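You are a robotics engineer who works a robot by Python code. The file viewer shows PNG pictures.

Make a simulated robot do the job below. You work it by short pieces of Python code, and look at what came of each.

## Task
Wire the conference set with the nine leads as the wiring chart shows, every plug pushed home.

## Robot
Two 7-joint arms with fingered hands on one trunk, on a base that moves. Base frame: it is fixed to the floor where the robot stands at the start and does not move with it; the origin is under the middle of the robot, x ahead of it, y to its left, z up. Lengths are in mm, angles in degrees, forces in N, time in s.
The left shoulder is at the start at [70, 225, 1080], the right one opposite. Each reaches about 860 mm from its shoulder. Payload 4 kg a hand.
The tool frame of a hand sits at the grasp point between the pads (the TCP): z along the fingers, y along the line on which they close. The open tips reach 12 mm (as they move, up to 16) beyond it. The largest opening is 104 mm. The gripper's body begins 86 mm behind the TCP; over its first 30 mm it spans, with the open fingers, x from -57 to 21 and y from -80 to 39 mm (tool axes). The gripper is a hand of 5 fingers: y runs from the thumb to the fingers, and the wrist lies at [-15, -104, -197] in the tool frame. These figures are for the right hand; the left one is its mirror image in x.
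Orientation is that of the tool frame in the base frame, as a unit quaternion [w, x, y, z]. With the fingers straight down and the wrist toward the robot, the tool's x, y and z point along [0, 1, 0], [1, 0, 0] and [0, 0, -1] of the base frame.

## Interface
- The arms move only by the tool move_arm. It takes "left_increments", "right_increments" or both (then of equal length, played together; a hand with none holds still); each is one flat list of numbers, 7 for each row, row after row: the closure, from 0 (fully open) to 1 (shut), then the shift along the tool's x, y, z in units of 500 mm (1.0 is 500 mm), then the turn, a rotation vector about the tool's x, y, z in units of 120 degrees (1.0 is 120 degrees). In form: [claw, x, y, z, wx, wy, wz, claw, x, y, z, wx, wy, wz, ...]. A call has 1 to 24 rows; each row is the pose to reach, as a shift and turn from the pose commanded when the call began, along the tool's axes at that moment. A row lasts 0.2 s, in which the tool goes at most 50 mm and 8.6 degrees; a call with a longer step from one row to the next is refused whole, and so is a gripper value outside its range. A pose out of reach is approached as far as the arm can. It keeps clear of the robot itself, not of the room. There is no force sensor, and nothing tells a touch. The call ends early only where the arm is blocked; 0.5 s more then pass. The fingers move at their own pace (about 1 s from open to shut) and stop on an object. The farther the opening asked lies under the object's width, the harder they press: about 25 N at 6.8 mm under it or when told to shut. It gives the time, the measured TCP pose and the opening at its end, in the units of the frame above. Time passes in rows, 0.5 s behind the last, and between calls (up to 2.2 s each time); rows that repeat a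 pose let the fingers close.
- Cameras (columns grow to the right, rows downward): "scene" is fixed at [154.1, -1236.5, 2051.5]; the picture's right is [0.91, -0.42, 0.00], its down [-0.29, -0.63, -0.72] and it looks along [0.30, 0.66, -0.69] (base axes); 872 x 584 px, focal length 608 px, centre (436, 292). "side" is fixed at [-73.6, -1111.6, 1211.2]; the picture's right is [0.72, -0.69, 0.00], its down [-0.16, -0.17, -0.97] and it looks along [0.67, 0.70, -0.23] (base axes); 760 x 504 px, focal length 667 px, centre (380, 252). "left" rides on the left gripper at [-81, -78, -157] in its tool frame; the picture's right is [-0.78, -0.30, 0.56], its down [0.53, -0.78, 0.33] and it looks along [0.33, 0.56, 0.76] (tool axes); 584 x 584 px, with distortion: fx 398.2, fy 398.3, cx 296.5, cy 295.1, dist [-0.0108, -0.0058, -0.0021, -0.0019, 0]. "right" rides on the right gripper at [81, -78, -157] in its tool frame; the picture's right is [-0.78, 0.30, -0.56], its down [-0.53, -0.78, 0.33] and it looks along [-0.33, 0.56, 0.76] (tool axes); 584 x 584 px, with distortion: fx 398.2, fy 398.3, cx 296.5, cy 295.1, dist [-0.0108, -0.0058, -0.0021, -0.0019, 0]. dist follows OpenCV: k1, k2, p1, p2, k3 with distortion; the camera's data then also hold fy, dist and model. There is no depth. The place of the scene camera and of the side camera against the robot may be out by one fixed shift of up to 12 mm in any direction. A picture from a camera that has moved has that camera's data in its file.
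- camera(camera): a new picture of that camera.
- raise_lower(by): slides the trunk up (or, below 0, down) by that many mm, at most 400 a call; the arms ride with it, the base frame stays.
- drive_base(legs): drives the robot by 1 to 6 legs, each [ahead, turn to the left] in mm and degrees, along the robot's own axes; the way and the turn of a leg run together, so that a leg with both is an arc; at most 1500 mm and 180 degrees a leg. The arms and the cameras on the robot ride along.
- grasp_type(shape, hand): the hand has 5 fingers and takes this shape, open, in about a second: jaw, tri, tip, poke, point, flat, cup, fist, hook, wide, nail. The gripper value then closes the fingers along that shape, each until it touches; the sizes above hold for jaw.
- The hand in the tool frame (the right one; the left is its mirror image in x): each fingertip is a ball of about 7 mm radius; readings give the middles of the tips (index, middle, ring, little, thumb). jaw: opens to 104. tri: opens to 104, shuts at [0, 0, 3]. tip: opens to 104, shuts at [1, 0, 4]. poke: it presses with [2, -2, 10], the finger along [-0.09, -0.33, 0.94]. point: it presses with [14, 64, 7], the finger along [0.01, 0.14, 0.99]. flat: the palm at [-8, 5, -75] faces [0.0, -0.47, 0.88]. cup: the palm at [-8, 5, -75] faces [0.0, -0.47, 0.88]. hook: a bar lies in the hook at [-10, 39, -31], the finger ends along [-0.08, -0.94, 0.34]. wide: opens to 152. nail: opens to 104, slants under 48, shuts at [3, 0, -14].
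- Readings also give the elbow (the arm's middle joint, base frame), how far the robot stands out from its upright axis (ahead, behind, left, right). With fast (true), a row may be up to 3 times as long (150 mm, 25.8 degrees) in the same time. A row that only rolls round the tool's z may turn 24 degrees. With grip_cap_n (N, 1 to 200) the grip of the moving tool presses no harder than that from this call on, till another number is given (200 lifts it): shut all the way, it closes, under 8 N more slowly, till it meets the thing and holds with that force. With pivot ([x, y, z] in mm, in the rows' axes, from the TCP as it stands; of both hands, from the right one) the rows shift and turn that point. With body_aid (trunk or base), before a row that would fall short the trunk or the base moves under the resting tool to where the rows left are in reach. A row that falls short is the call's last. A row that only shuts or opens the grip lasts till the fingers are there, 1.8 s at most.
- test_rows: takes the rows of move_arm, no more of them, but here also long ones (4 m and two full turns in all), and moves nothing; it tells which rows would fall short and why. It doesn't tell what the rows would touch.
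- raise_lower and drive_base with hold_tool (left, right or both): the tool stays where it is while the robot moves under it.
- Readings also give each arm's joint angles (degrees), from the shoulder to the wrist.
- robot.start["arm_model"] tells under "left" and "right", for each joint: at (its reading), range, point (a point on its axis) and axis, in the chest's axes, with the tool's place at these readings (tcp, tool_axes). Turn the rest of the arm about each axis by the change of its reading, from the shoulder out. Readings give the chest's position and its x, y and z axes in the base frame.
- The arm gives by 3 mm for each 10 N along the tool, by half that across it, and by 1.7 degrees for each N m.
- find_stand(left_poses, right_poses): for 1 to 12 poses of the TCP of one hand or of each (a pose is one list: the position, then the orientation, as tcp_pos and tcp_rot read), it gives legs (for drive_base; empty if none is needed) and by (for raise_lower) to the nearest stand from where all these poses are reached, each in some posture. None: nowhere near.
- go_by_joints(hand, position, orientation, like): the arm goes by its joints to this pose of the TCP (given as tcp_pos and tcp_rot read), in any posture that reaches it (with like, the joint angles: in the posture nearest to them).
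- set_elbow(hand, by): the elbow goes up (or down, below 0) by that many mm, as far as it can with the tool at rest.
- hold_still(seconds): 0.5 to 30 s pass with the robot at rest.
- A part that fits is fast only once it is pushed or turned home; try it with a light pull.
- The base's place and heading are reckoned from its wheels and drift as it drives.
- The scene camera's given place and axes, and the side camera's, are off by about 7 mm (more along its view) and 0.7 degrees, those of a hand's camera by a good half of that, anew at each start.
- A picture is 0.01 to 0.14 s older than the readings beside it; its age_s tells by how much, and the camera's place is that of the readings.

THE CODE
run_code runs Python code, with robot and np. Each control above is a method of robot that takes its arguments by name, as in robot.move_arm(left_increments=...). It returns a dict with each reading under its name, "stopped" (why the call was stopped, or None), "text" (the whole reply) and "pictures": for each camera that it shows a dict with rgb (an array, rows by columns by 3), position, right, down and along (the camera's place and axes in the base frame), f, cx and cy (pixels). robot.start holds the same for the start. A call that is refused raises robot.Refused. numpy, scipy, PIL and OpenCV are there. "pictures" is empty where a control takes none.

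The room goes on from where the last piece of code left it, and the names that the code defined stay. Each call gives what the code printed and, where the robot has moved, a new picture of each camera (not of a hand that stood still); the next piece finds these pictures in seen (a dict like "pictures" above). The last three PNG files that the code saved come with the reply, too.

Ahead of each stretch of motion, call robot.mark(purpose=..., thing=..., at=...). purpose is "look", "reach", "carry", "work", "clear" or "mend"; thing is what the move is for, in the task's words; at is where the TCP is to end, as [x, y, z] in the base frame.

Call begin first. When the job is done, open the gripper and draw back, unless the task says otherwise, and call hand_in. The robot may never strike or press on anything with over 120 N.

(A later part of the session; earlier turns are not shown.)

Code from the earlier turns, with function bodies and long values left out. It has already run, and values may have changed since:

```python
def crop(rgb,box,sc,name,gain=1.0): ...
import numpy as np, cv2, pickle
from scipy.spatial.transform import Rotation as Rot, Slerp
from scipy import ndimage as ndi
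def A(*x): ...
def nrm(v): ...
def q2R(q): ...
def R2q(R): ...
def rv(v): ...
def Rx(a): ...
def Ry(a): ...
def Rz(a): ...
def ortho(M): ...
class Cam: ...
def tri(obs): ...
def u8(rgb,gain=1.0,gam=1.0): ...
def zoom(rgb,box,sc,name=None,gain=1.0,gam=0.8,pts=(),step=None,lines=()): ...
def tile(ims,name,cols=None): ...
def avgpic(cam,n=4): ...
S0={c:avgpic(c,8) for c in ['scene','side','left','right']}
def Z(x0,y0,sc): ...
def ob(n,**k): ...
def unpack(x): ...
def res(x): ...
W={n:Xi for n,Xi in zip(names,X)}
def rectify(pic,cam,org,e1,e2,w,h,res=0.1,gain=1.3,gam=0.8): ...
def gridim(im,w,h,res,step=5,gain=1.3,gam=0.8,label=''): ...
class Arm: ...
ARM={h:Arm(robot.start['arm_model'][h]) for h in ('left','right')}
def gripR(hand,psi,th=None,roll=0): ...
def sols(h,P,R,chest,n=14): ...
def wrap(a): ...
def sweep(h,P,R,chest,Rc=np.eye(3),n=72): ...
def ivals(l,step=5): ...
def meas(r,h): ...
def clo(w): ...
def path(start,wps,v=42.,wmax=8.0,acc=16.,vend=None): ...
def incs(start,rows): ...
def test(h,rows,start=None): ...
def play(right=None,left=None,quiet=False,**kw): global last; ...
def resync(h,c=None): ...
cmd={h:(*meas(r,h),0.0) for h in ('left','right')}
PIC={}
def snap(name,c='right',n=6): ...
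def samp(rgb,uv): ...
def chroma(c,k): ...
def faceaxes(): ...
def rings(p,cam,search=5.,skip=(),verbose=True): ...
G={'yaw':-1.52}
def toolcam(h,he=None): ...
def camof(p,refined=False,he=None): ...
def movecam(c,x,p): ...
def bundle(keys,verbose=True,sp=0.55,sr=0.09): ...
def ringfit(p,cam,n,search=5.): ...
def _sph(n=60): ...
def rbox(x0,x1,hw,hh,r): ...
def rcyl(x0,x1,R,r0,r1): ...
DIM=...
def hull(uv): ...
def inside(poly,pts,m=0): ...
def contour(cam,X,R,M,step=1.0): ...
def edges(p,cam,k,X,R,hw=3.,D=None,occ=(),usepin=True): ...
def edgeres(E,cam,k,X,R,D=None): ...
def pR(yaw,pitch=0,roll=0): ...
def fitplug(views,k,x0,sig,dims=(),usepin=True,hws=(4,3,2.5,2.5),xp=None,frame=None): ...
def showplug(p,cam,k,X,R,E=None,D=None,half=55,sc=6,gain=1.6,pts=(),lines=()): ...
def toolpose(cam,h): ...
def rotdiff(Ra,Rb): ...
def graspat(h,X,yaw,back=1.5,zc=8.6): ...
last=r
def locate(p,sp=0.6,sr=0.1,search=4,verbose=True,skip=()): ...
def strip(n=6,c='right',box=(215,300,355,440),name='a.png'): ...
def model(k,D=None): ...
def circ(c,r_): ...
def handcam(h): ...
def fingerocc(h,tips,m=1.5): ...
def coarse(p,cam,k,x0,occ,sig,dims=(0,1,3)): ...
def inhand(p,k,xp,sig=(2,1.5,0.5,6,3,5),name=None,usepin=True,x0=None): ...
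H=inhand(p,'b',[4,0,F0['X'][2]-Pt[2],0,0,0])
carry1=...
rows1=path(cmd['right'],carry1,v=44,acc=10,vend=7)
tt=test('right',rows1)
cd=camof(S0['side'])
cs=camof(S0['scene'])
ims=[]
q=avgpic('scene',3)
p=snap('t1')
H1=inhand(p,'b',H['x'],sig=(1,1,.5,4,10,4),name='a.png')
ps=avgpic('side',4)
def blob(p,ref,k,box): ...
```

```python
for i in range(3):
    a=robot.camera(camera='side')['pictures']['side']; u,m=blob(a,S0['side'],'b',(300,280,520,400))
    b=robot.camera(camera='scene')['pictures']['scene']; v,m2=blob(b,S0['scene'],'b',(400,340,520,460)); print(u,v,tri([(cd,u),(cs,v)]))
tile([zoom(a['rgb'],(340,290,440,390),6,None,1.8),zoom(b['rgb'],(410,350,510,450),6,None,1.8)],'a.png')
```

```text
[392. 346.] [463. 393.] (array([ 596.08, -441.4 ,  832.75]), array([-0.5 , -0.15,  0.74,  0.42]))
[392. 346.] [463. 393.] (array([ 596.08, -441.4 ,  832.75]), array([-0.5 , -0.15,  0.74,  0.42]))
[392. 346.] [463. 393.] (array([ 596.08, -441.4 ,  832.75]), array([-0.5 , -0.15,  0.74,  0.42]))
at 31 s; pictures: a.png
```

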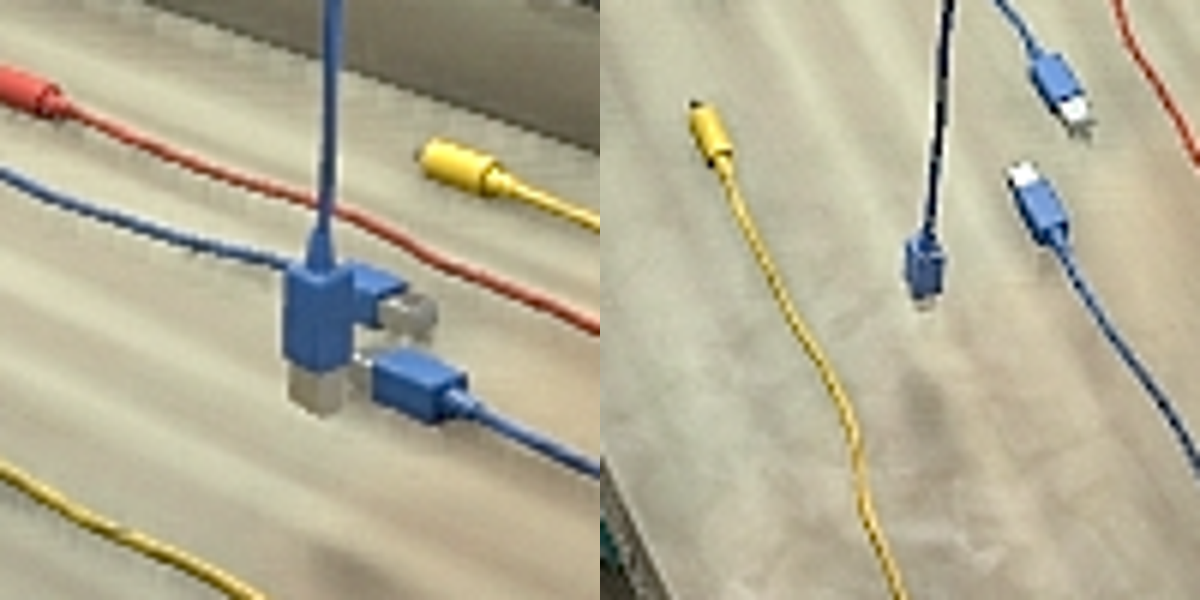

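```python
def insertpose(h,n,Hx,k,gap,roll=0,Rplug=None):
    """tool pose that puts the plug's tip `gap` mm before socket n, on its axis"""
    d,e1,e2=faceaxes(); Rg0=gripR(h,0); Rh=pR(*Hx[3:6]); tip=Hx[:3]+Rh[:,0]*(DIM[k]['L']+DIM[k]['pl'])
    Rw=(Rz(G['yaw'])@Rx(roll))@Rh.T
    return W[n]-d*gap-Rw@tip,Rw@Rg0
Pi,Ri=insertpose('right','M5I',H1['x'],'b',22); print(Pi)
carry2=[(A(668,-478,1163),gripR('right',-20,50),1),(A(705,-548,1098),gripR('right',-26,47),1),(A(752,-650,985),gripR('right',-22,42),1),(Pi+A(-12,0,12),Ri,1),(Pi,Ri,1)]
rows2=path(cmd['right'],carry2,v=36,acc=7,vend=6); tt=test('right',rows2); print(len(rows2),tt)
if 'every' in tt:
    r=play(right=rows2); print(r['right_fingertips'])
```

```text
[ 800.64 -711.8   862.18]
19 every row is in reach
r t35.5 [ 800.3 -712.2  863. ] err [-0.34 -0.4   0.82] [ 0.44 -0.28 -0.13] w 8.9 q [-60. 114.  14.  73.  51. -35. 146.] el [ 457. -525. 1216.] cz 1158.6
[[1.9, 10.3, 3.8], [-7.6, -2.4, -58.7], [-25.1, -3.1, -66.4], [-36.8, -6.2, -71.2], [1.2, -14.2, 3.0]]
at 35 s; pictures: scene, right, side
```

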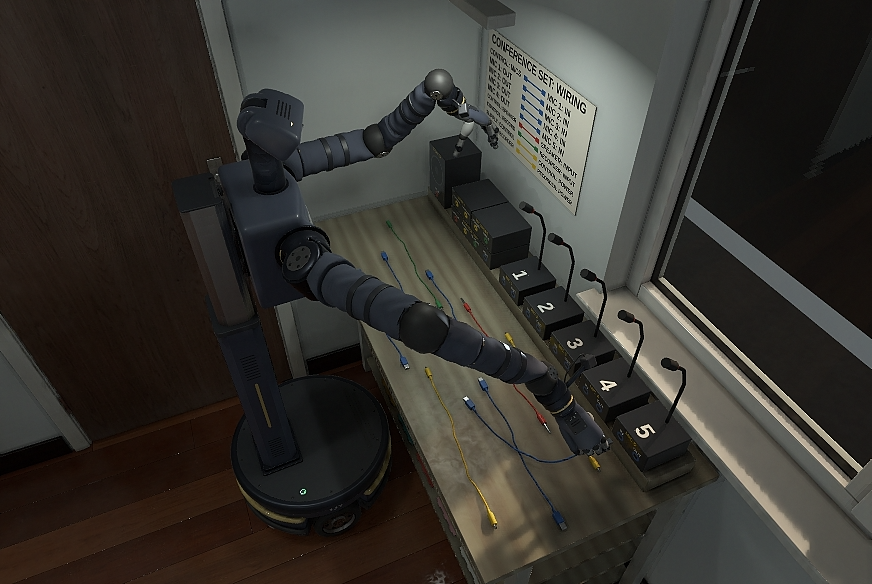

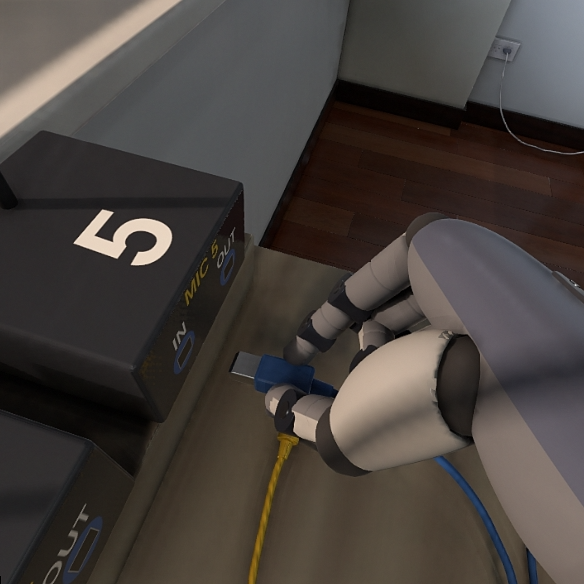

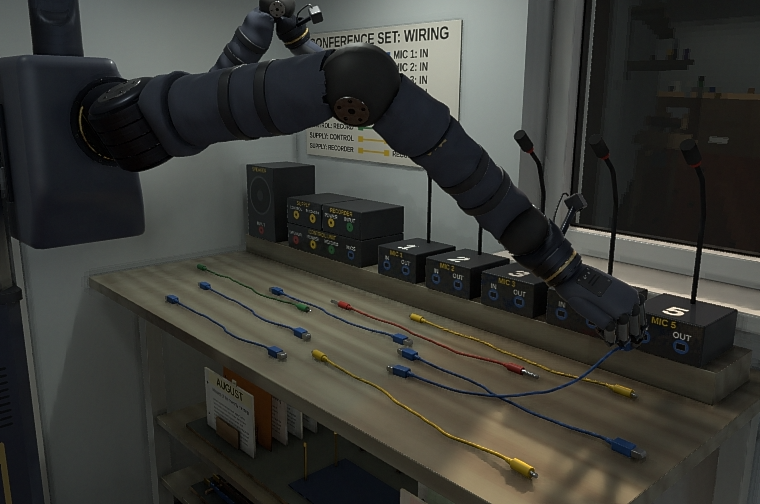

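```python
p=snap('i1',n=8); cam=locate(p,search=5)
H2=inhand(p,'b',H1['x'],sig=(1,1,.5,4,8,4))
Pt,Rt=toolpose(cam,'right'); print('tool',Pt,cmd['right'][0],rotdiff(Rt,cmd['right'][1]))
def plugworld(Pt,Rt,h,Hx):
    Rw=Rt@gripR(h,0).T; return Pt+Rw@Hx[:3],Rw@pR(*Hx[3:6])
def relsock(n,X,R,k):
    Rs=Rz(G['yaw']); tip=X+R[:,0]*(DIM[k]['L']+DIM[k]['pl']); e=Rot.from_matrix(Rs.T@R).as_euler('ZYX',degrees=True)
    return Rs.T@(tip-W[n]),A(e[0],-e[1],e[2])
X,R=plugworld(Pt,Rt,'right',H2['x']); print('tip rel socket',relsock('M5I',X,R,'b'))
d_,e1,e2=faceaxes()
tile([H2['im'],zoom(p['rgb'],(140,290,320,420),5,None,2,pts=[tuple(cam.proj(W['M5I']))])],'a.png')
ps=avgpic('side',8); cd=camof(S0['side']); 
tile([showplug(ps,cd,'b',X,R,half=35,sc=10),zoom(ps['rgb'],(600,300,670,370),10,None,2)],'b.png')
tile([gridim(rectify(p,cam,W[n],e1,e2,30,30,0.06),30,30,0.06,gain=2.5,label=n) for n in ('M4O','M5I','M5O')],'c.png',3)
```

```text
located [-1.66 -2.95 -0.39 -0.02  0.01  0.02] {'M4O': ([-0.29, 0.05], 53), 'M5I': ([0.01, 0.02], 66), 'M5O': ([-0.02, -0.07], 60)}
in hand [ 5.94  3.19 -5.55  1.29  4.48  3.05] sd [0.16 0.23 0.47 0.65 1.22 1.79] mad 0.10 126 tip [31.07  3.76 -3.58]
tool [ 798.91 -713.62  862.  ] [ 800.64 -711.8   862.18] [ 0.46  0.05 -0.11]
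tip rel socket (array([-24.12,  -2.01,  -1.51]), array([-0.18, -3.09,  1.57]))
at 35 s; pictures: a.png, b.png, c.png
```

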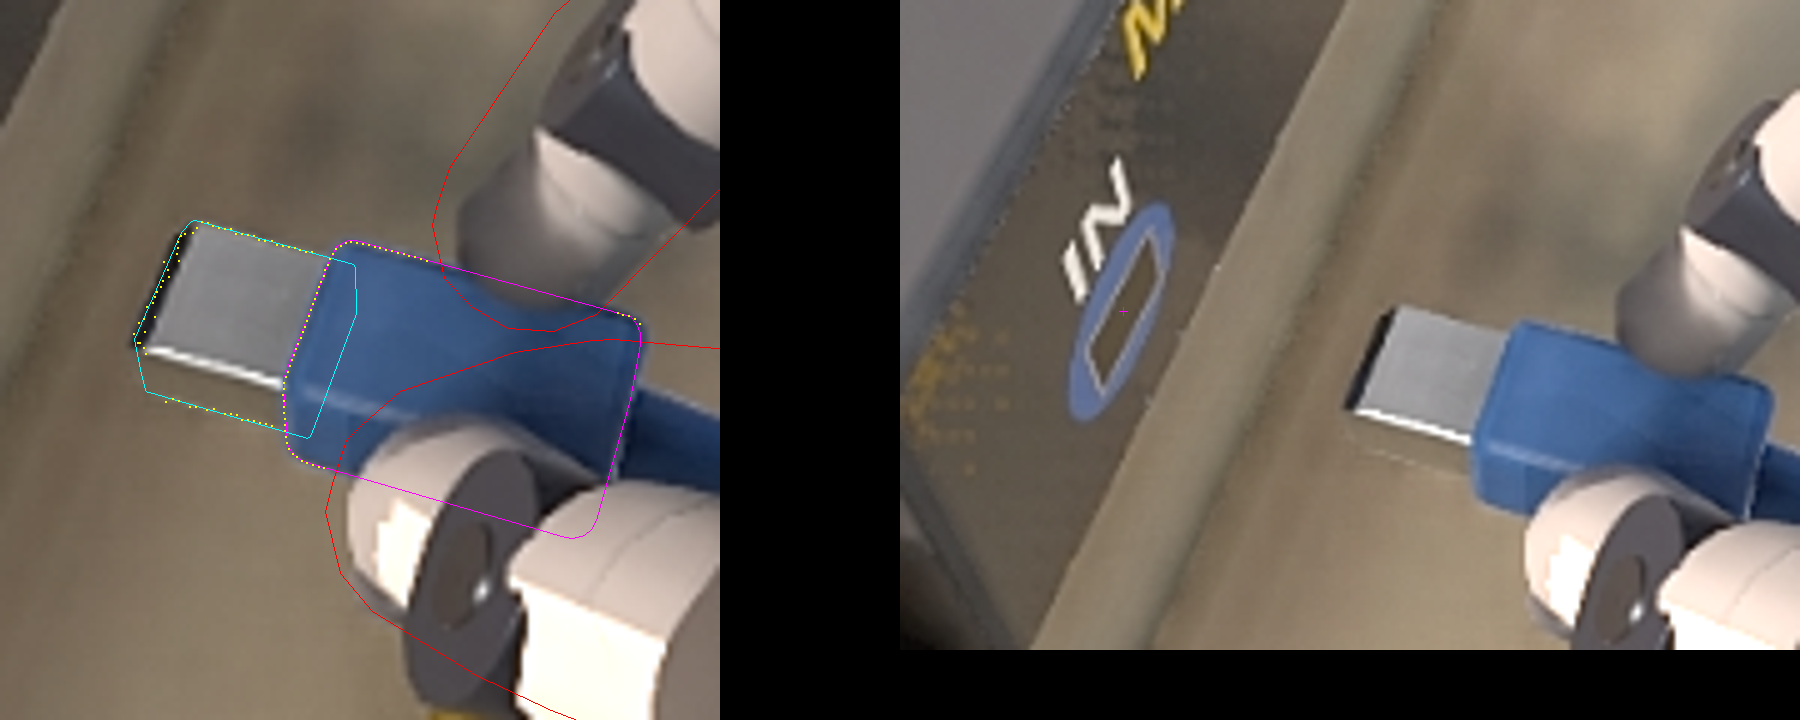

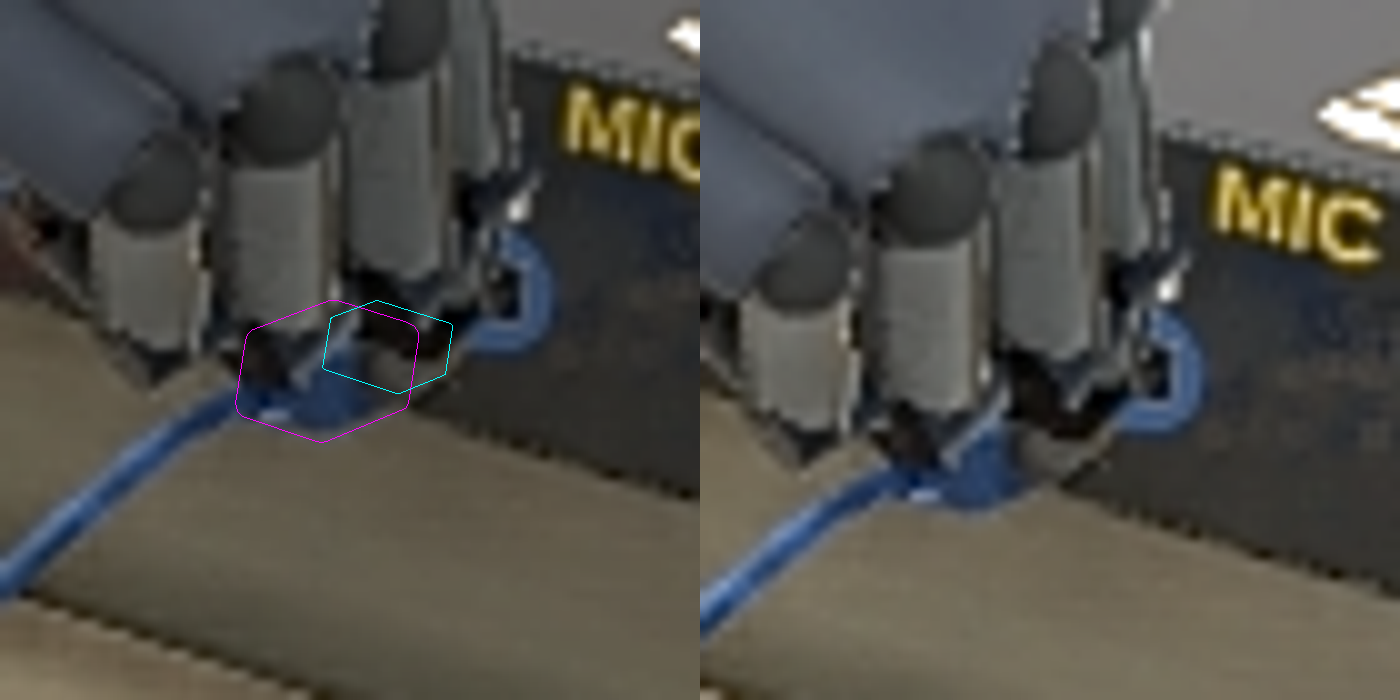

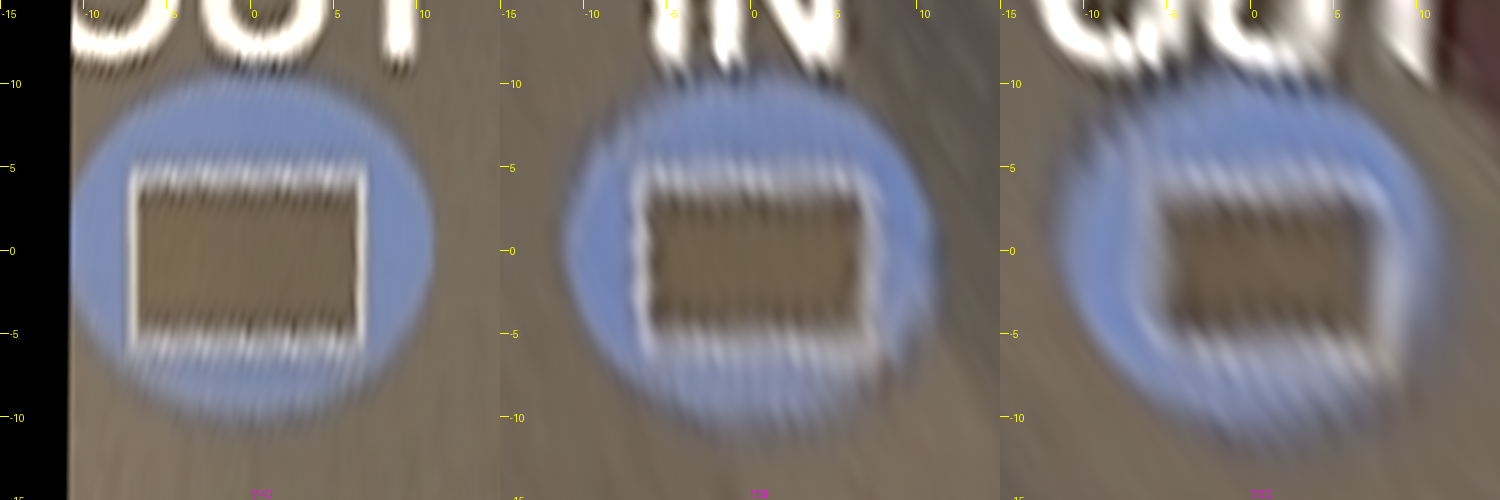

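```python
for sp,sr in ((0.6,0.1),(1.5,0.15),(3,0.3)):
    cam=locate(p,sp,sr,search=5); Pt,Rt=toolpose(cam,'right'); X,R=plugworld(Pt,Rt,'right',H2['x']); print(Pt,relsock('M5I',X,R,'b'))
cam=locate(p,1.5,0.15,search=5,verbose=False); Pt,Rt=toolpose(cam,'right')
for k in ('c3','t1','i1'):
    Hf=inhand(PIC[k],'b',H2['x'],sig=(2,2,4,4,8,4))
# side view: lower outline of the body against the background
def sideedge(ps,cs_,k,X,R,show=None):
    a,b,t,uv,nn=contour(cs_,X,R,model(k)[0],0.5); s=np.linspace(-3,3,25)
    prof=chroma(samp(ps['rgb'],uv[:,None]+nn[:,None]*s[None,:,None]),k)
    hi=np.maximum(prof[:,:3].mean(1),prof[:,:12].max(1)); lo=prof[:,-3:].mean(1); con=hi-lo
    for i in range(len(uv)):
        if nn[i,1]>0.6 and con[i]>20:
            f=(prof[i]-lo[i])/con[i]; j=np.where(f>0.5)[0].max(); e=s[j]+(f[j]-.5)/(f[j]-f[min(j+1,24)]+1e-9)*0.25
            print('%.1f,%.1f:%.2f(%d)'%(*uv[i],e,con[i]),end='  ')
    print()
X,R=plugworld(Pt,Rt,'right',H2['x']); sideedge(ps,cd,'b',X,R)
c1=camof(PIC['s1right'],True)
Fb=fitplug([(PIC['s1right'],c1,()),(S0['scene'],cs,())],'b',np.r_[W['B5b'][:2],789,-92,0,0],[3,3,.3,8,.5,.5],usepin=False,hws=(3,2.5,2)); print(Fb['x'])
sideedge(S0['side'],cd,'b',Fb['X'],Fb['R'])
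tile([showplug(ps,cd,'b',X,R,half=20,sc=16,gain=2),showplug(S0['side'],cd,'b',Fb['X'],Fb['R'],half=20,sc=16)],'a.png')
```

```text
located [-1.66 -2.95 -0.39 -0.02  0.01  0.02] {'M4O': ([-0.29, 0.05], 53), 'M5I': ([0.01, 0.02], 66), 'M5O': ([-0.02, -0.07], 60)}
[ 798.91 -713.62  862.  ] (array([-24.12,  -2.01,  -1.51]), array([-0.18, -3.09,  1.57]))
located [-1.64 -3.   -0.46 -0.02  0.01  0.04] {'M4O': ([-0.15, -0.03], 53), 'M5I': ([0.03, 0.02], 66), 'M5O': ([-0.05, -0.04], 60)}
[ 798.92 -713.67  861.93] (array([-24.11,  -2.04,  -1.58]), array([-0.16, -3.09,  1.57]))
located [-1.63 -3.02 -0.46 -0.02  0.01  0.05] {'M4O': ([-0.08, -0.03], 53), 'M5I': ([0.03, 0.02], 66), 'M5O': ([-0.08, -0.05], 60)}
[ 798.92 -713.69  861.92] (array([-24.1 ,  -2.05,  -1.59]), array([-0.15, -3.09,  1.57]))
in hand [ 4.76  3.5  -5.34  1.19  2.54  2.42] sd [0.47 0.72 1.57 0.71 1.2  2.12] mad 0.06 119 tip [29.94  4.03 -4.23]
in hand [ 5.72  4.19 -3.48  0.94  6.91  0.63] sd [0.45 0.65 1.44 0.67 1.18 1.98] mad 0.11 141 tip [30.74  4.59 -0.45]
in hand [ 5.87  3.36 -5.14  1.71  5.35  2.53] sd [0.46 0.67 1.48 0.68 1.21 2.18] mad 0.09 127 tip [30.96  4.11 -2.79]
632.2,349.6:-0.30(22)  631.7,349.8:-0.41(26)  631.3,350.0:-0.50(30)  630.8,350.2:-0.53(33)  630.4,350.4:-0.56(35)  629.9,350.6:-0.54(37)  629.4,350.7:-0.50(38)  629.0,350.9:-0.51(38)  628.5,351.1:-0.54(38)  628.0,351.3:-0.59(37)  627.6,351.5:-0.65(36)  627.1,351.7:-0.75(36)  626.6,351.8:-0.88(34)  626.1,351.6:-0.88(37)  625.7,351.5:-0.79(36)  625.2,351.3:-0.71(35)  624.7,351.2:-0.64(35)  624.2,351.0:-0.55(34)  623.8,350.9:-0.47(34)  623.3,350.7:-0.34(34)  622.8,350.6:-0.25(34)  622.3,350.4:-0.20(35)  621.9,350.2:-0.14(36)  621.4,350.1:-0.09(36)  620.9,349.9:-0.04(36)  620.4,349.8:0.02(35)  620.0,349.6:0.06(35)  619.5,349.5:0.22(34)  619.0,349.3:0.36(34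)  618.6,349.0:0.67(26)  
[ 645.68 -790.46  789.    -93.54   -0.02    0.03]
632.1,455.5:-1.65(23)  631.7,455.8:-1.49(29)  631.3,456.1:-1.14(35)  630.9,456.3:-0.91(40)  630.5,456.6:-0.70(43)  630.0,456.9:-0.64(44)  629.6,457.1:-0.65(44)  629.1,457.3:-0.43(43)  628.6,457.3:-0.57(46)  628.2,457.1:-0.32(42)  627.7,456.9:-0.42(47)  627.3,456.7:-0.52(50)  626.8,456.5:-0.62(53)  626.3,456.3:-0.65(53)  625.9,456.1:-0.67(53)  625.4,455.9:-0.67(53)  625.0,455.7:-0.68(52)  624.5,455.5:-0.68(52)  624.1,455.3:-0.65(51)  623.6,455.1:-0.62(51)  623.1,454.9:-0.58(51)  622.7,454.7:-0.56(51)  622.2,454.5:-0.54(51)  621.8,454.3:-0.53(51)  621.3,454.1:-0.52(50)  620.9,453.9:-0.53(51)  620.4,453.7:-0.56(50)  619.9,453.5:-0.60(50)  619.5,453.3:-0.63(50)  619.0,453.1:-0.66(49)  618.6,452.9:-0.68(50)  618.1,452.7:-0.70(50)  617.7,452.5:-0.71(50)  617.2,452.3:-0.69(50)  616.7,452.1:-0.65(50)  616.3,451.9:-0.60(50)  615.8,451.7:-0.56(50)  615.4,451.5:-0.55(50)  614.9,451.3:-0.55(50)  614.5,451.1:-0.56(50)  614.0,450.9:-0.58(50)  613.5,450.6:-0.59(50)  613.1,450.4:-0.60(50)  612.6,450.2:-0.62(49)  612.2,450.0:-0.66(49)  611.7,449.8:-0.70(49)  611.3,449.5:-0.71(48)  611.0,449.1:-0.69(49)
at 35 s; pictures: a.png
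```

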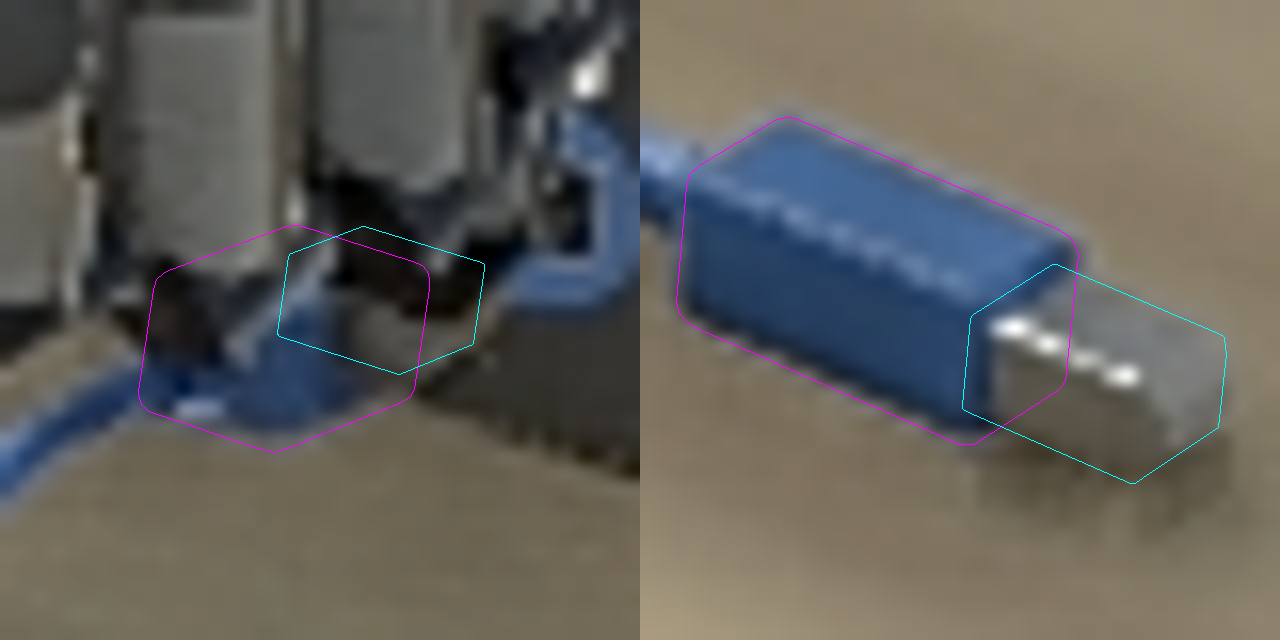

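```python
def tocmd(h,Pt,Rt,Pd,Rd):
    """commanded pose that brings the true tool from (Pt,Rt) to (Pd,Rd)"""
    Pc,Rc,c=cmd[h]; return Pc+(Pd-Pt),Rd@Rt.T@Rc,c
Hx=H2['x'].copy(); Hx[2]+=0.2; Hx[1]-=0.1; Hx[4]+=0.3
Pd,Rd=insertpose('right','M5I',Hx,'b',3.0)
rows=path(cmd['right'],[tocmd('right',Pt,Rt,Pd,Rd)],v=12,acc=6); tt=test('right',rows+[(rows[-1][0]+d_*20,*rows[-1][1:])]); print(len(rows),tt)
r=play(right=rows)
def check(name,h,n,k,Hp,sig=(1,1,.4,4,3,3),roll=0,nn=6,skip=(),usepin=True):
    p=snap(name,h,nn); cam=locate(p,1.5,0.15,search=4,skip=skip); Pt,Rt=toolpose(cam,h)
    Hn=inhand(p,k,Hp,sig=sig,usepin=usepin); X,R=plugworld(Pt,Rt,h,Hn['x']); rel=relsock(n,X,R,k); print('true-cmd',Pt-cmd[h][0],'tip rel',n,rel)
    c=cam.proj(W[n]); im=zoom(p['rgb'],(c[0]-45,c[1]-45,c[0]+45,c[1]+45) if h=='left' and 0 else (min(c[0],270)-35,320,min(c[0],270)+85,420) if h=='right' else (max(c[0],320)-85,320,max(c[0],320)+35,420),7,None,2,pts=[tuple(c)])
    tile([Hn['im'],im],'a.png'); return Pt,Rt,Hn,rel
Pt,Rt,H3,rel=check('i2','right','M5I','b',Hx)
```

```text
4 every row is in reach
r t36.5 [ 821.2 -709.5  862.6] err [-0.26  0.69  0.59] [ 0.44 -0.03 -0.11] w 8.9 q [-65. 116.  17.  70.  47. -34. 152.] el [ 475. -519. 1206.] cz 1158.6
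located [-1.93 -3.35  0.43 -0.01 -0.    0.01] {'M4O': ([-0.06, 0.0], 46), 'M5I': ([0.02, 0.03], 49), 'M5O': ([-0.03, 0.04], 57)}
in hand [ 5.98  3.3  -5.33  1.72  5.95  2.46] sd [0.13 0.2  0.38 0.6  1.   1.72] mad 0.10 120 tip [31.04  4.05 -2.71]
true-cmd [-1.94 -1.47 -0.68] tip rel M5I (array([-3.21,  0.87, -0.03]), array([ 0.62,  0.96, -0.61]))
at 37 s; pictures: scene, right, side, a.png
```

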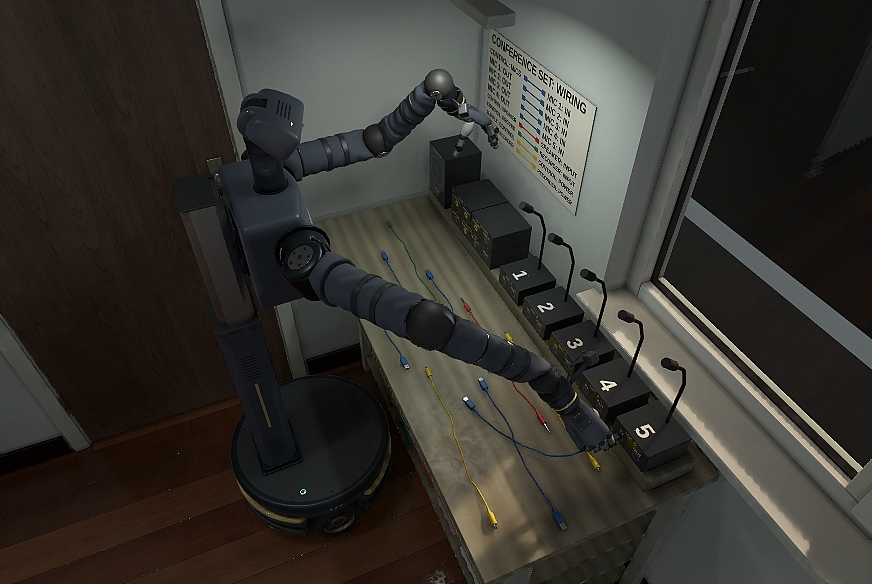

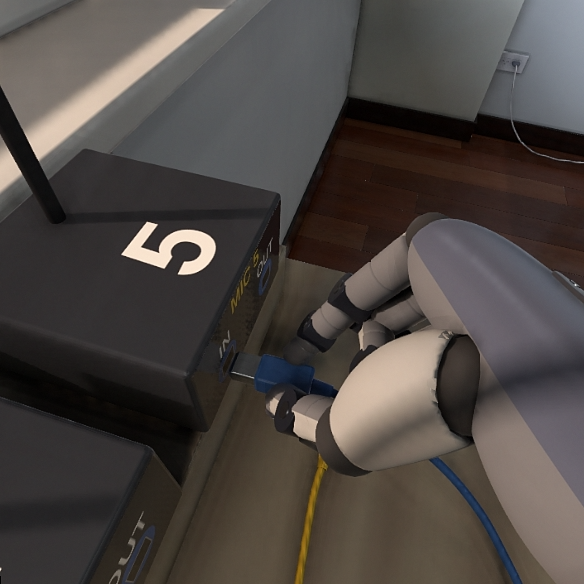

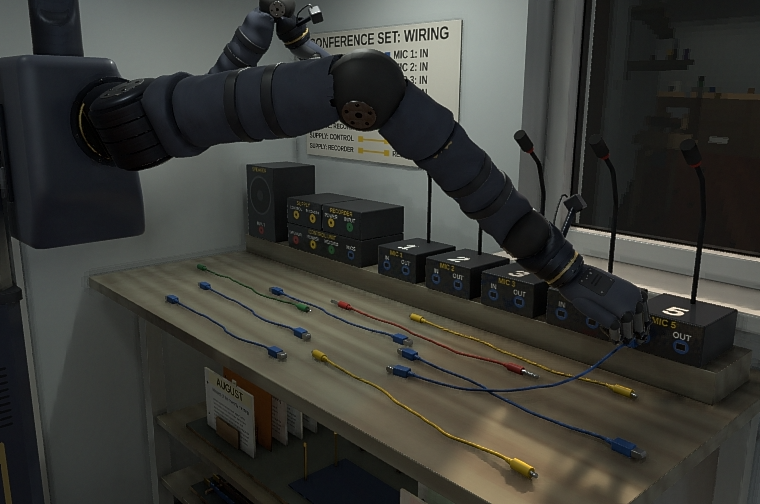

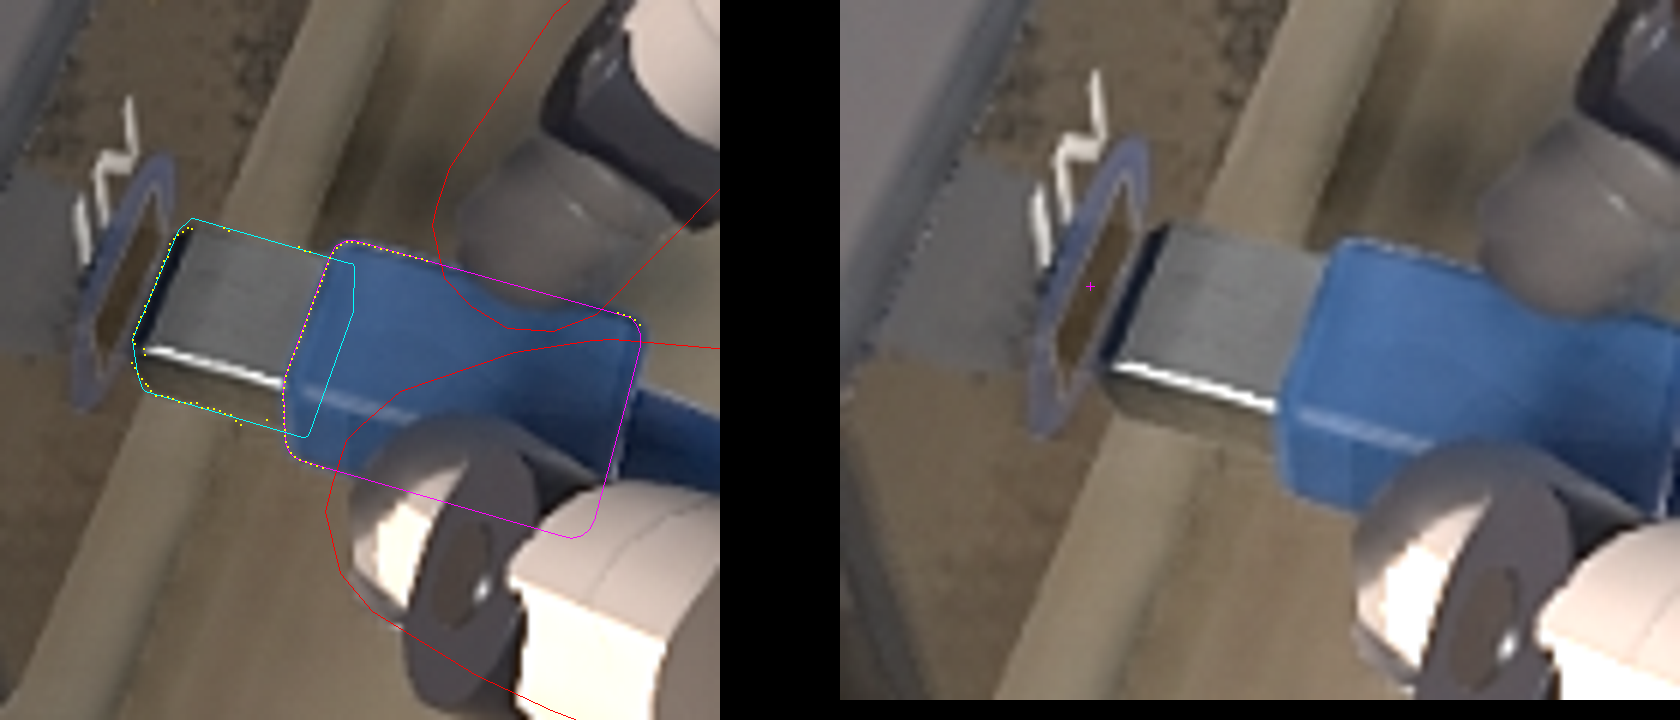

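```python
def push(h,dist,lat=(0,0),step=2.5,first=None,quiet=False,**kw):
    d,e1,e2=faceaxes(); P,R,c=cmd[h]; L=-e1*lat[0]+e2*lat[1]; rows=[]; s0=0
    if first is not None: rows.append((P+L+d*first,R,c)); s0=first
    n=max(1,int(np.ceil(abs(dist-s0)/step)))
    rows+=[(P+L+d*(s0+(dist-s0)*(i+1)/n),R,c) for i in range(n)]
    return play(**{h:rows},quiet=quiet,**kw)
robot.mark(purpose='work',thing='blue plug into MIC 5: IN',at=[838,-711,862])
r=push('right',10,lat=(-0.75,0),first=1.5); print(r['right_fingertips'])
Pt,Rt,H4,rel=check('i3','right','M5I','b',H3['x'],usepin=False)
```

```text
r t38.0 [ 829.6 -710.9  864.1] err [-1.83  0.32  2.09] [ 0.07 -0.24 -0.09] w 9.0 q [-66. 120.  13.  68.  50. -31. 155.] el [ 491. -507. 1212.] cz 1161.4
[[1.9, 10.3, 3.8], [-7.6, -2.4, -58.7], [-25.1, -3.1, -66.4], [-36.8, -6.2, -71.2], [0.2, -14.8, 1.7]]
located [-1.17 -2.99  0.08  0.01 -0.    0.01] {'M5I': ([-0.18, 0.14], 52), 'M5O': ([0.13, -0.1], 51)}
in hand [ 4.67  3.4  -5.35  4.07  3.33  1.98] sd [0.14 0.2  0.38 0.78 1.31 1.83] mad 0.06 65 tip [29.77  5.18 -3.88]
true-cmd [-4.06 -2.13  1.06] tip rel M5I (array([3.41, 0.36, 0.77]), array([ 2.59, -1.43, -1.07]))
at 38 s; pictures: scene, right, side, a.png
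```

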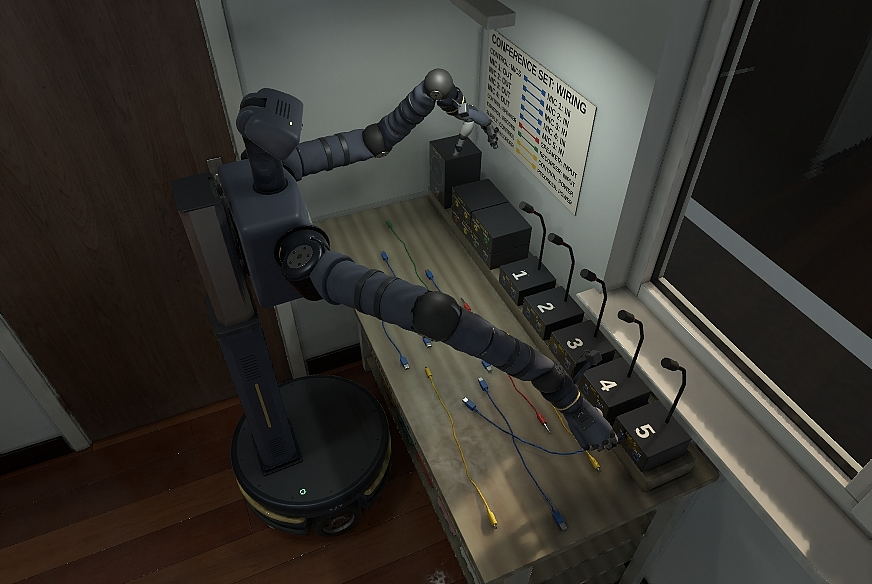

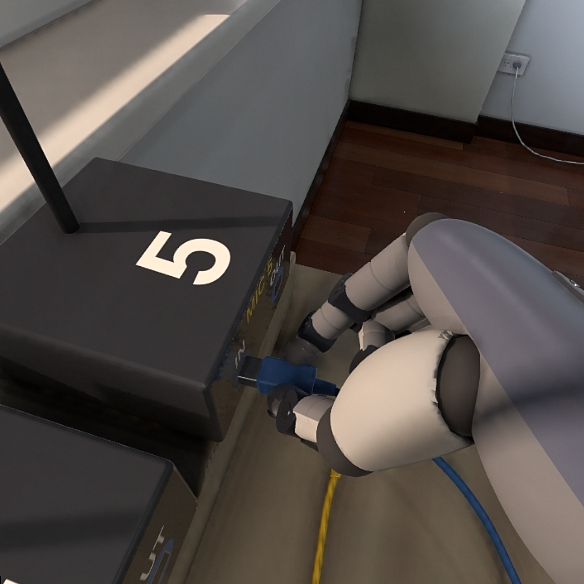

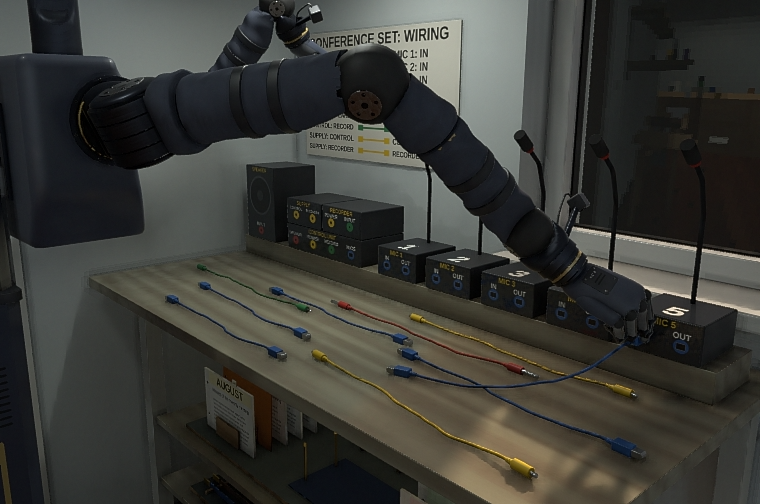

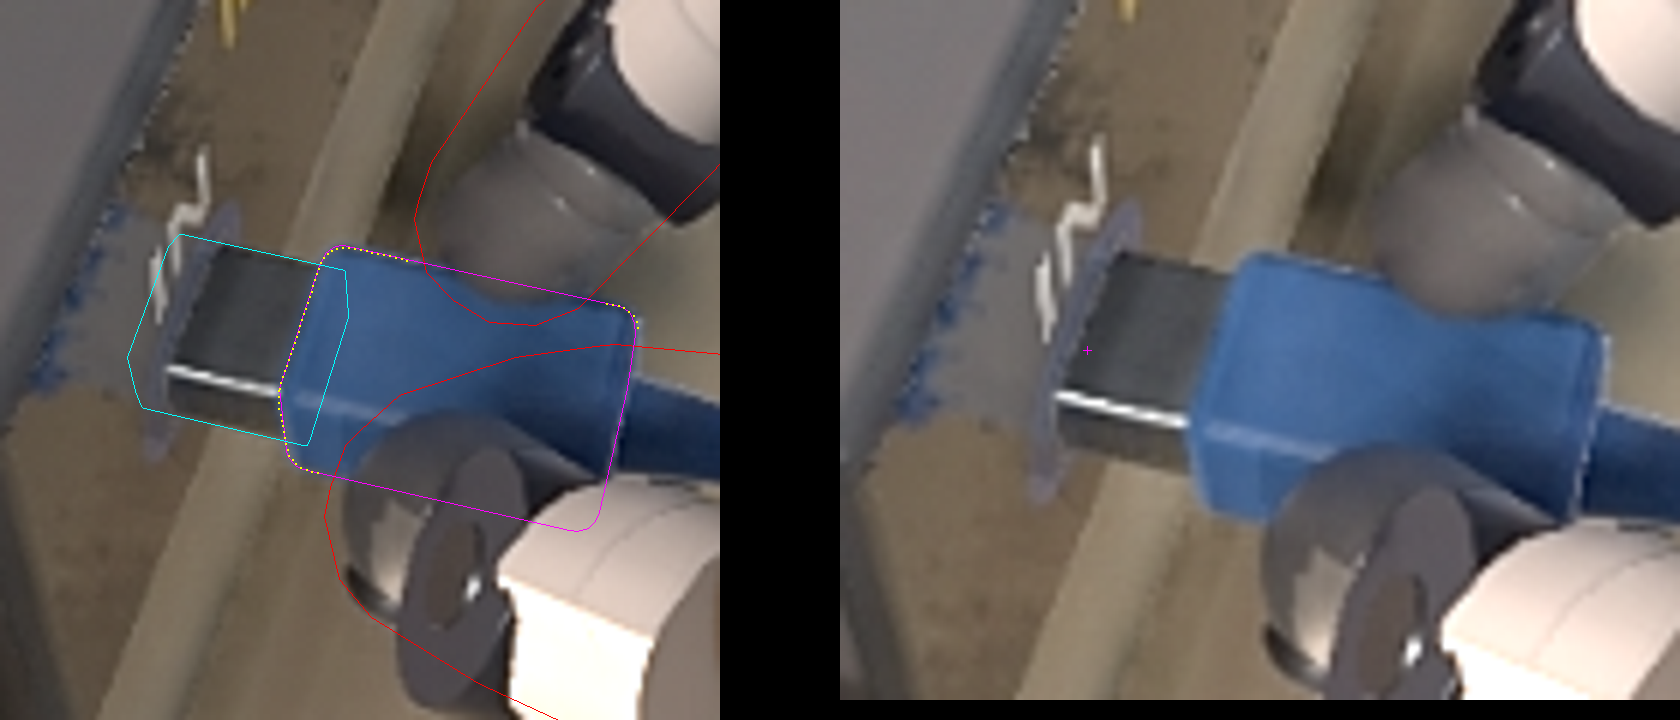

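```python
r=push('right',10.5,lat=(0.5,-0.8),first=2); print(r['right_fingertips'])
Pt,Rt,H5,rel=check('i4','right','M5I','b',H4['x'],usepin=False)
```

```text
r t40.1 [ 835.  -712.8  863.6] err [-6.94 -1.77  2.39] [ 0.11 -0.02 -0.2 ] w 9.1 q [-66. 128.   2.  66.  54. -25. 163.] el [ 523. -484. 1225.] cz 1161.6
[[1.9, 10.3, 3.8], [-7.6, -2.4, -58.7], [-25.1, -3.1, -66.4], [-36.8, -6.2, -71.2], [-0.2, -14.3, 2.0]]
located [ 0.03 -3.59  1.17  0.   -0.   -0.01] {'M5I': ([-0.03, 0.1], 48)}
in hand [ 2.99  3.66 -5.4   5.53  2.66  1.93] sd [0.14 0.2  0.39 0.75 1.36 2.15] mad 0.09 62 tip [28.06  6.09 -4.23]
true-cmd [-9.03 -3.16  2.25] tip rel M5I (array([7.22, 0.64, 0.78]), array([ 4.02, -2.44, -0.92]))
at 40 s; pictures: scene, right, side, a.png
```

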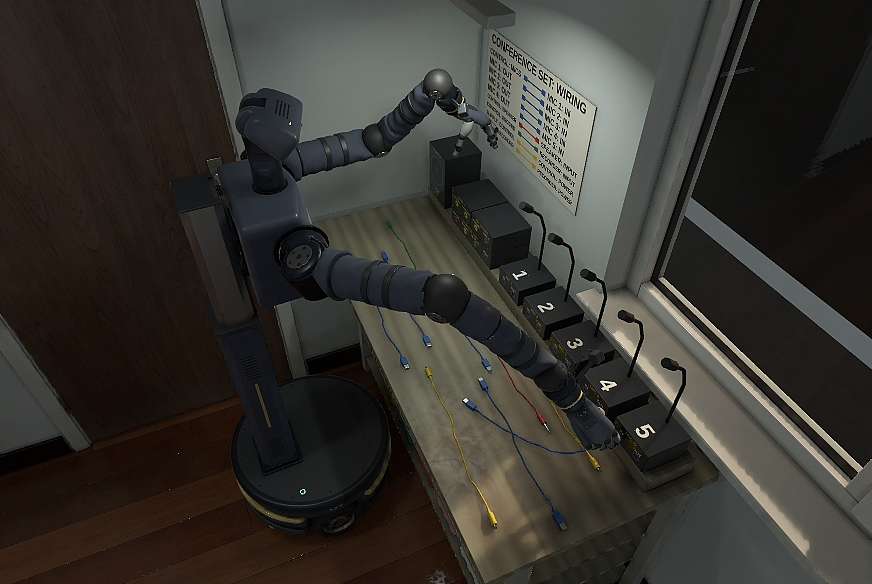

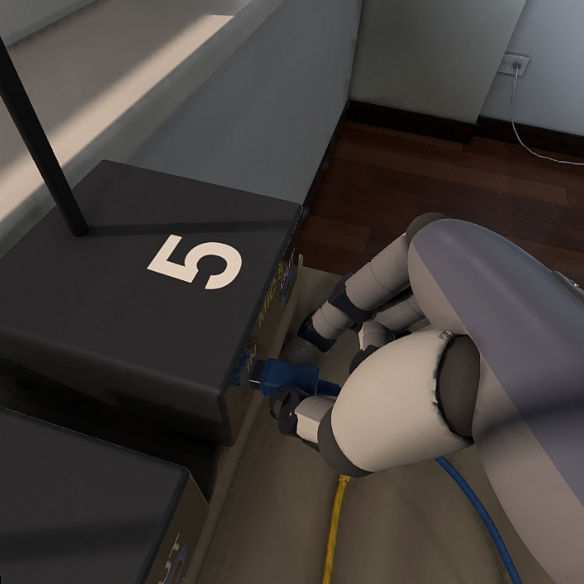

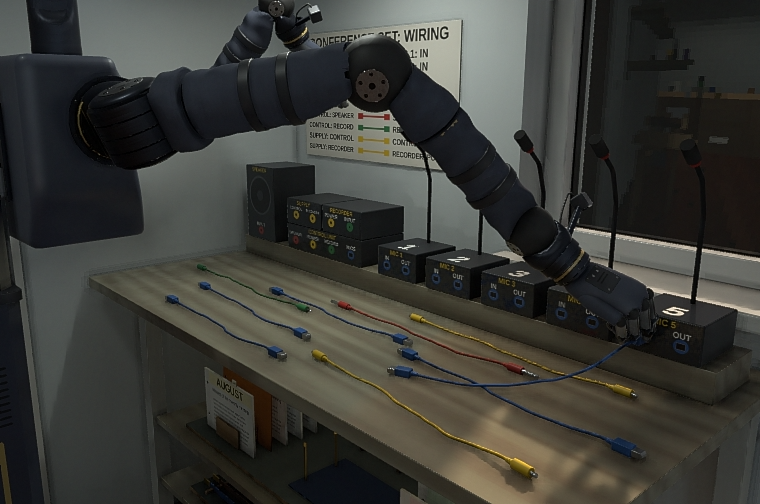

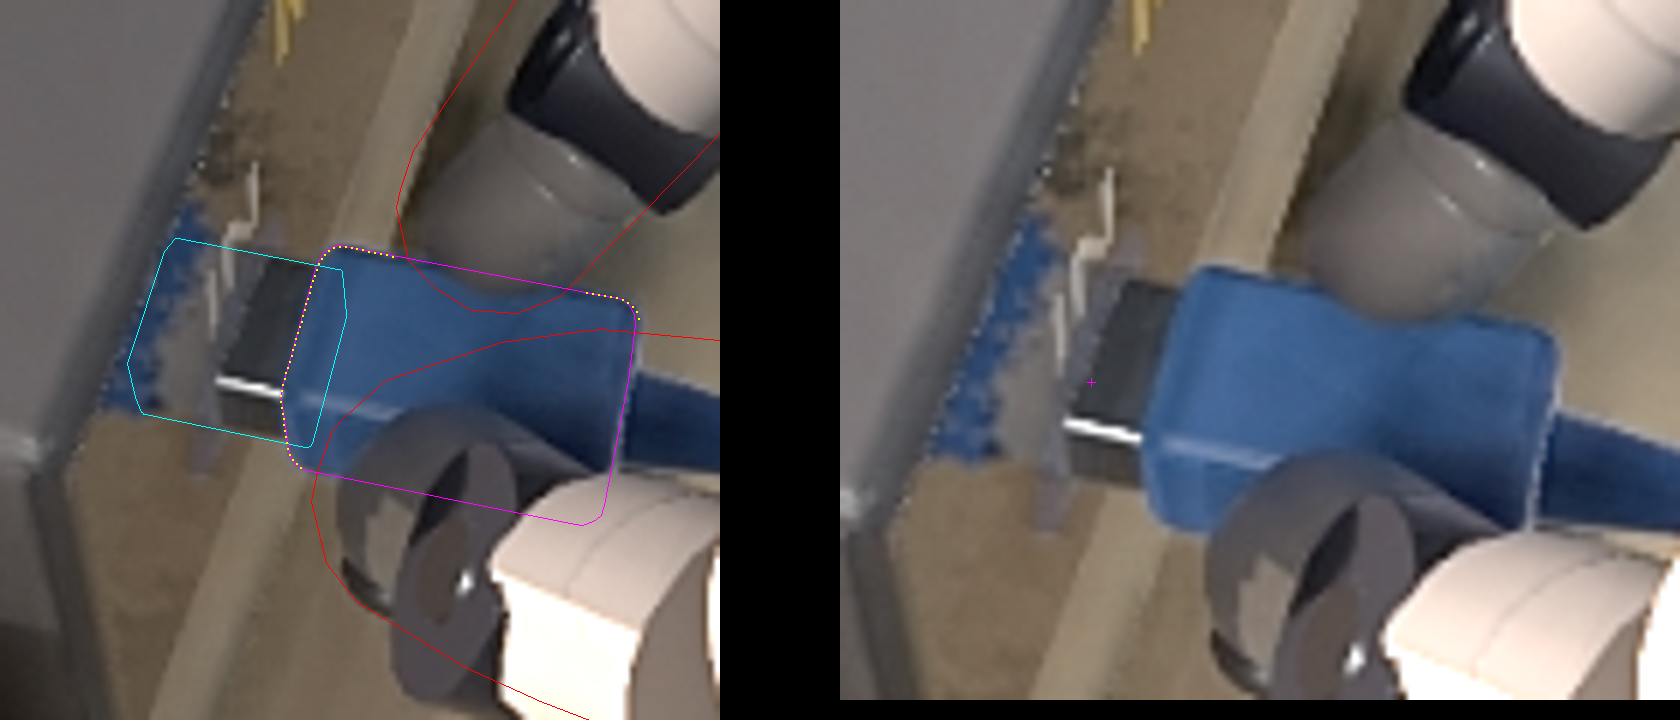

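```python
print(last['text'])
P,R,c=cmd['right']
print(robot.test_rows(right_increments=incs(cmd['right'],[(P+d_*s,R,1) for s in (0,3,6,10,15,20,30)]))['text'])
for k in ('i1','i2','i3','i4'):
    rr=PIC[k]['r']; print(k,rr['right_joint angles'],rr['chest position'],rr['chest axes'][2],ARM['right'].fk(rr['right_joint angles'])[0]+rr['chest position'],rr['right_tcp_pos'],PIC[k]['cmd'][0])
```

```text
clock: 40.1
left_tcp_pos: [865.2, 46.9, 1180.2]
left_tcp_rot: [0.001, 0.707, 0.707, 0.0]
left_gripper_width: 103.6
left_shape: jaw
left_fingertips: [[-6.3, 57.2, 3.3], [10.8, 58.6, 4.6], [27.6, 59.7, -0.6], [43.4, 57.7, -19.7], [0.1, -59.3, 1.4]]
left_joint angles: [85.8, 6.2, -39.9, 81.2, 36.4, -115.2, 42.7]
left_elbow: [654.2, 248.0, 1151.8]
right_tcp_pos: [835.0, -712.8, 863.6]
right_tcp_rot: [0.037, 0.957, -0.017, 0.286]
right_gripper_width: 9.1
right_shape: tip
right_fingertips: [[1.9, 10.3, 3.8], [-7.6, -2.4, -58.7], [-25.1, -3.1, -66.4], [-36.8, -6.2, -71.2], [-0.2, -14.3, 2.0]]
right_joint angles: [-66.0, 128.1, 1.7, 66.1, 54.5, -24.9, 162.8]
right_elbow: [522.8, -483.5, 1224.7]
right joints allow a turn about the tool's z of: [0.0, -10.0]
trunk travel left (down, up): [-656.0, 284.0]
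robot x, y, heading: [259.8, 0.7, 0.0]
stands out: [684.0, 270.0, 321.0, 749.0]
chest position: [257.8, 0.7, 1161.6]
chest axes: [[1.0, -0.0008, 0.0011], [0.0008, 1.0, -0.0001], [-0.0011, 0.0001, 1.0]]
right hand would fall short: row 2, 3, 4, 5, 6, 7 (row 2: joint 1 at its end (1 is at the shoulder); short by 4.0 mm and 0.0 degrees; another posture of the arm reaches the last pose; with body_aid the robot looks for a place from which the rows are in reach)
right fingertips at the last pose, as now bent (base frame): [[875.0, -722.0, 860.0], [833.0, -704.0, 906.0], [815.0, -702.0, 903.0], [802.0, -699.0, 900.0], [873.0, -698.0, 859.0]]
i1 [-60.2, 114.1, 14.1, 72.7, 51.4, -34.9, 145.6] [258.4, 0.4, 1158.6] [0.0002, -0.0002, 1.0] [ 801.51 -711.77  863.02] [800.3, -712.2, 863.0] [ 800.64 -711.8   862.18]
i2 [-65.1, 116.3, 17.2, 70.4, 47.2, -34.2, 151.8] [258.5, 0.4, 1158.6] [0.0003, -0.0002, 1.0] [ 821.33 -709.72  862.28] [821.2, -709.5, 862.6] [ 821.46 -710.19  862.01]
i3 [-66.0, 120.3, 13.0, 68.0, 49.5, -31.2, 155.3] [258.0, 0.8, 1161.4] [-0.0004, -0.0001, 1.0] [ 829.43 -711.37  864.27] [829.6, -710.9, 864.1] [ 831.43 -711.22  862.01]
i4 [-66.0, 128.1, 1.7, 66.1, 54.5, -24.9, 162.8] [257.8, 0.7, 1161.6] [-0.0011, 0.0001, 1.0] [ 835.55 -711.67  863.67] [835.0, -712.8, 863.6] [ 841.94 -711.03  861.21]
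at 40 s; pictures: scene, side
```

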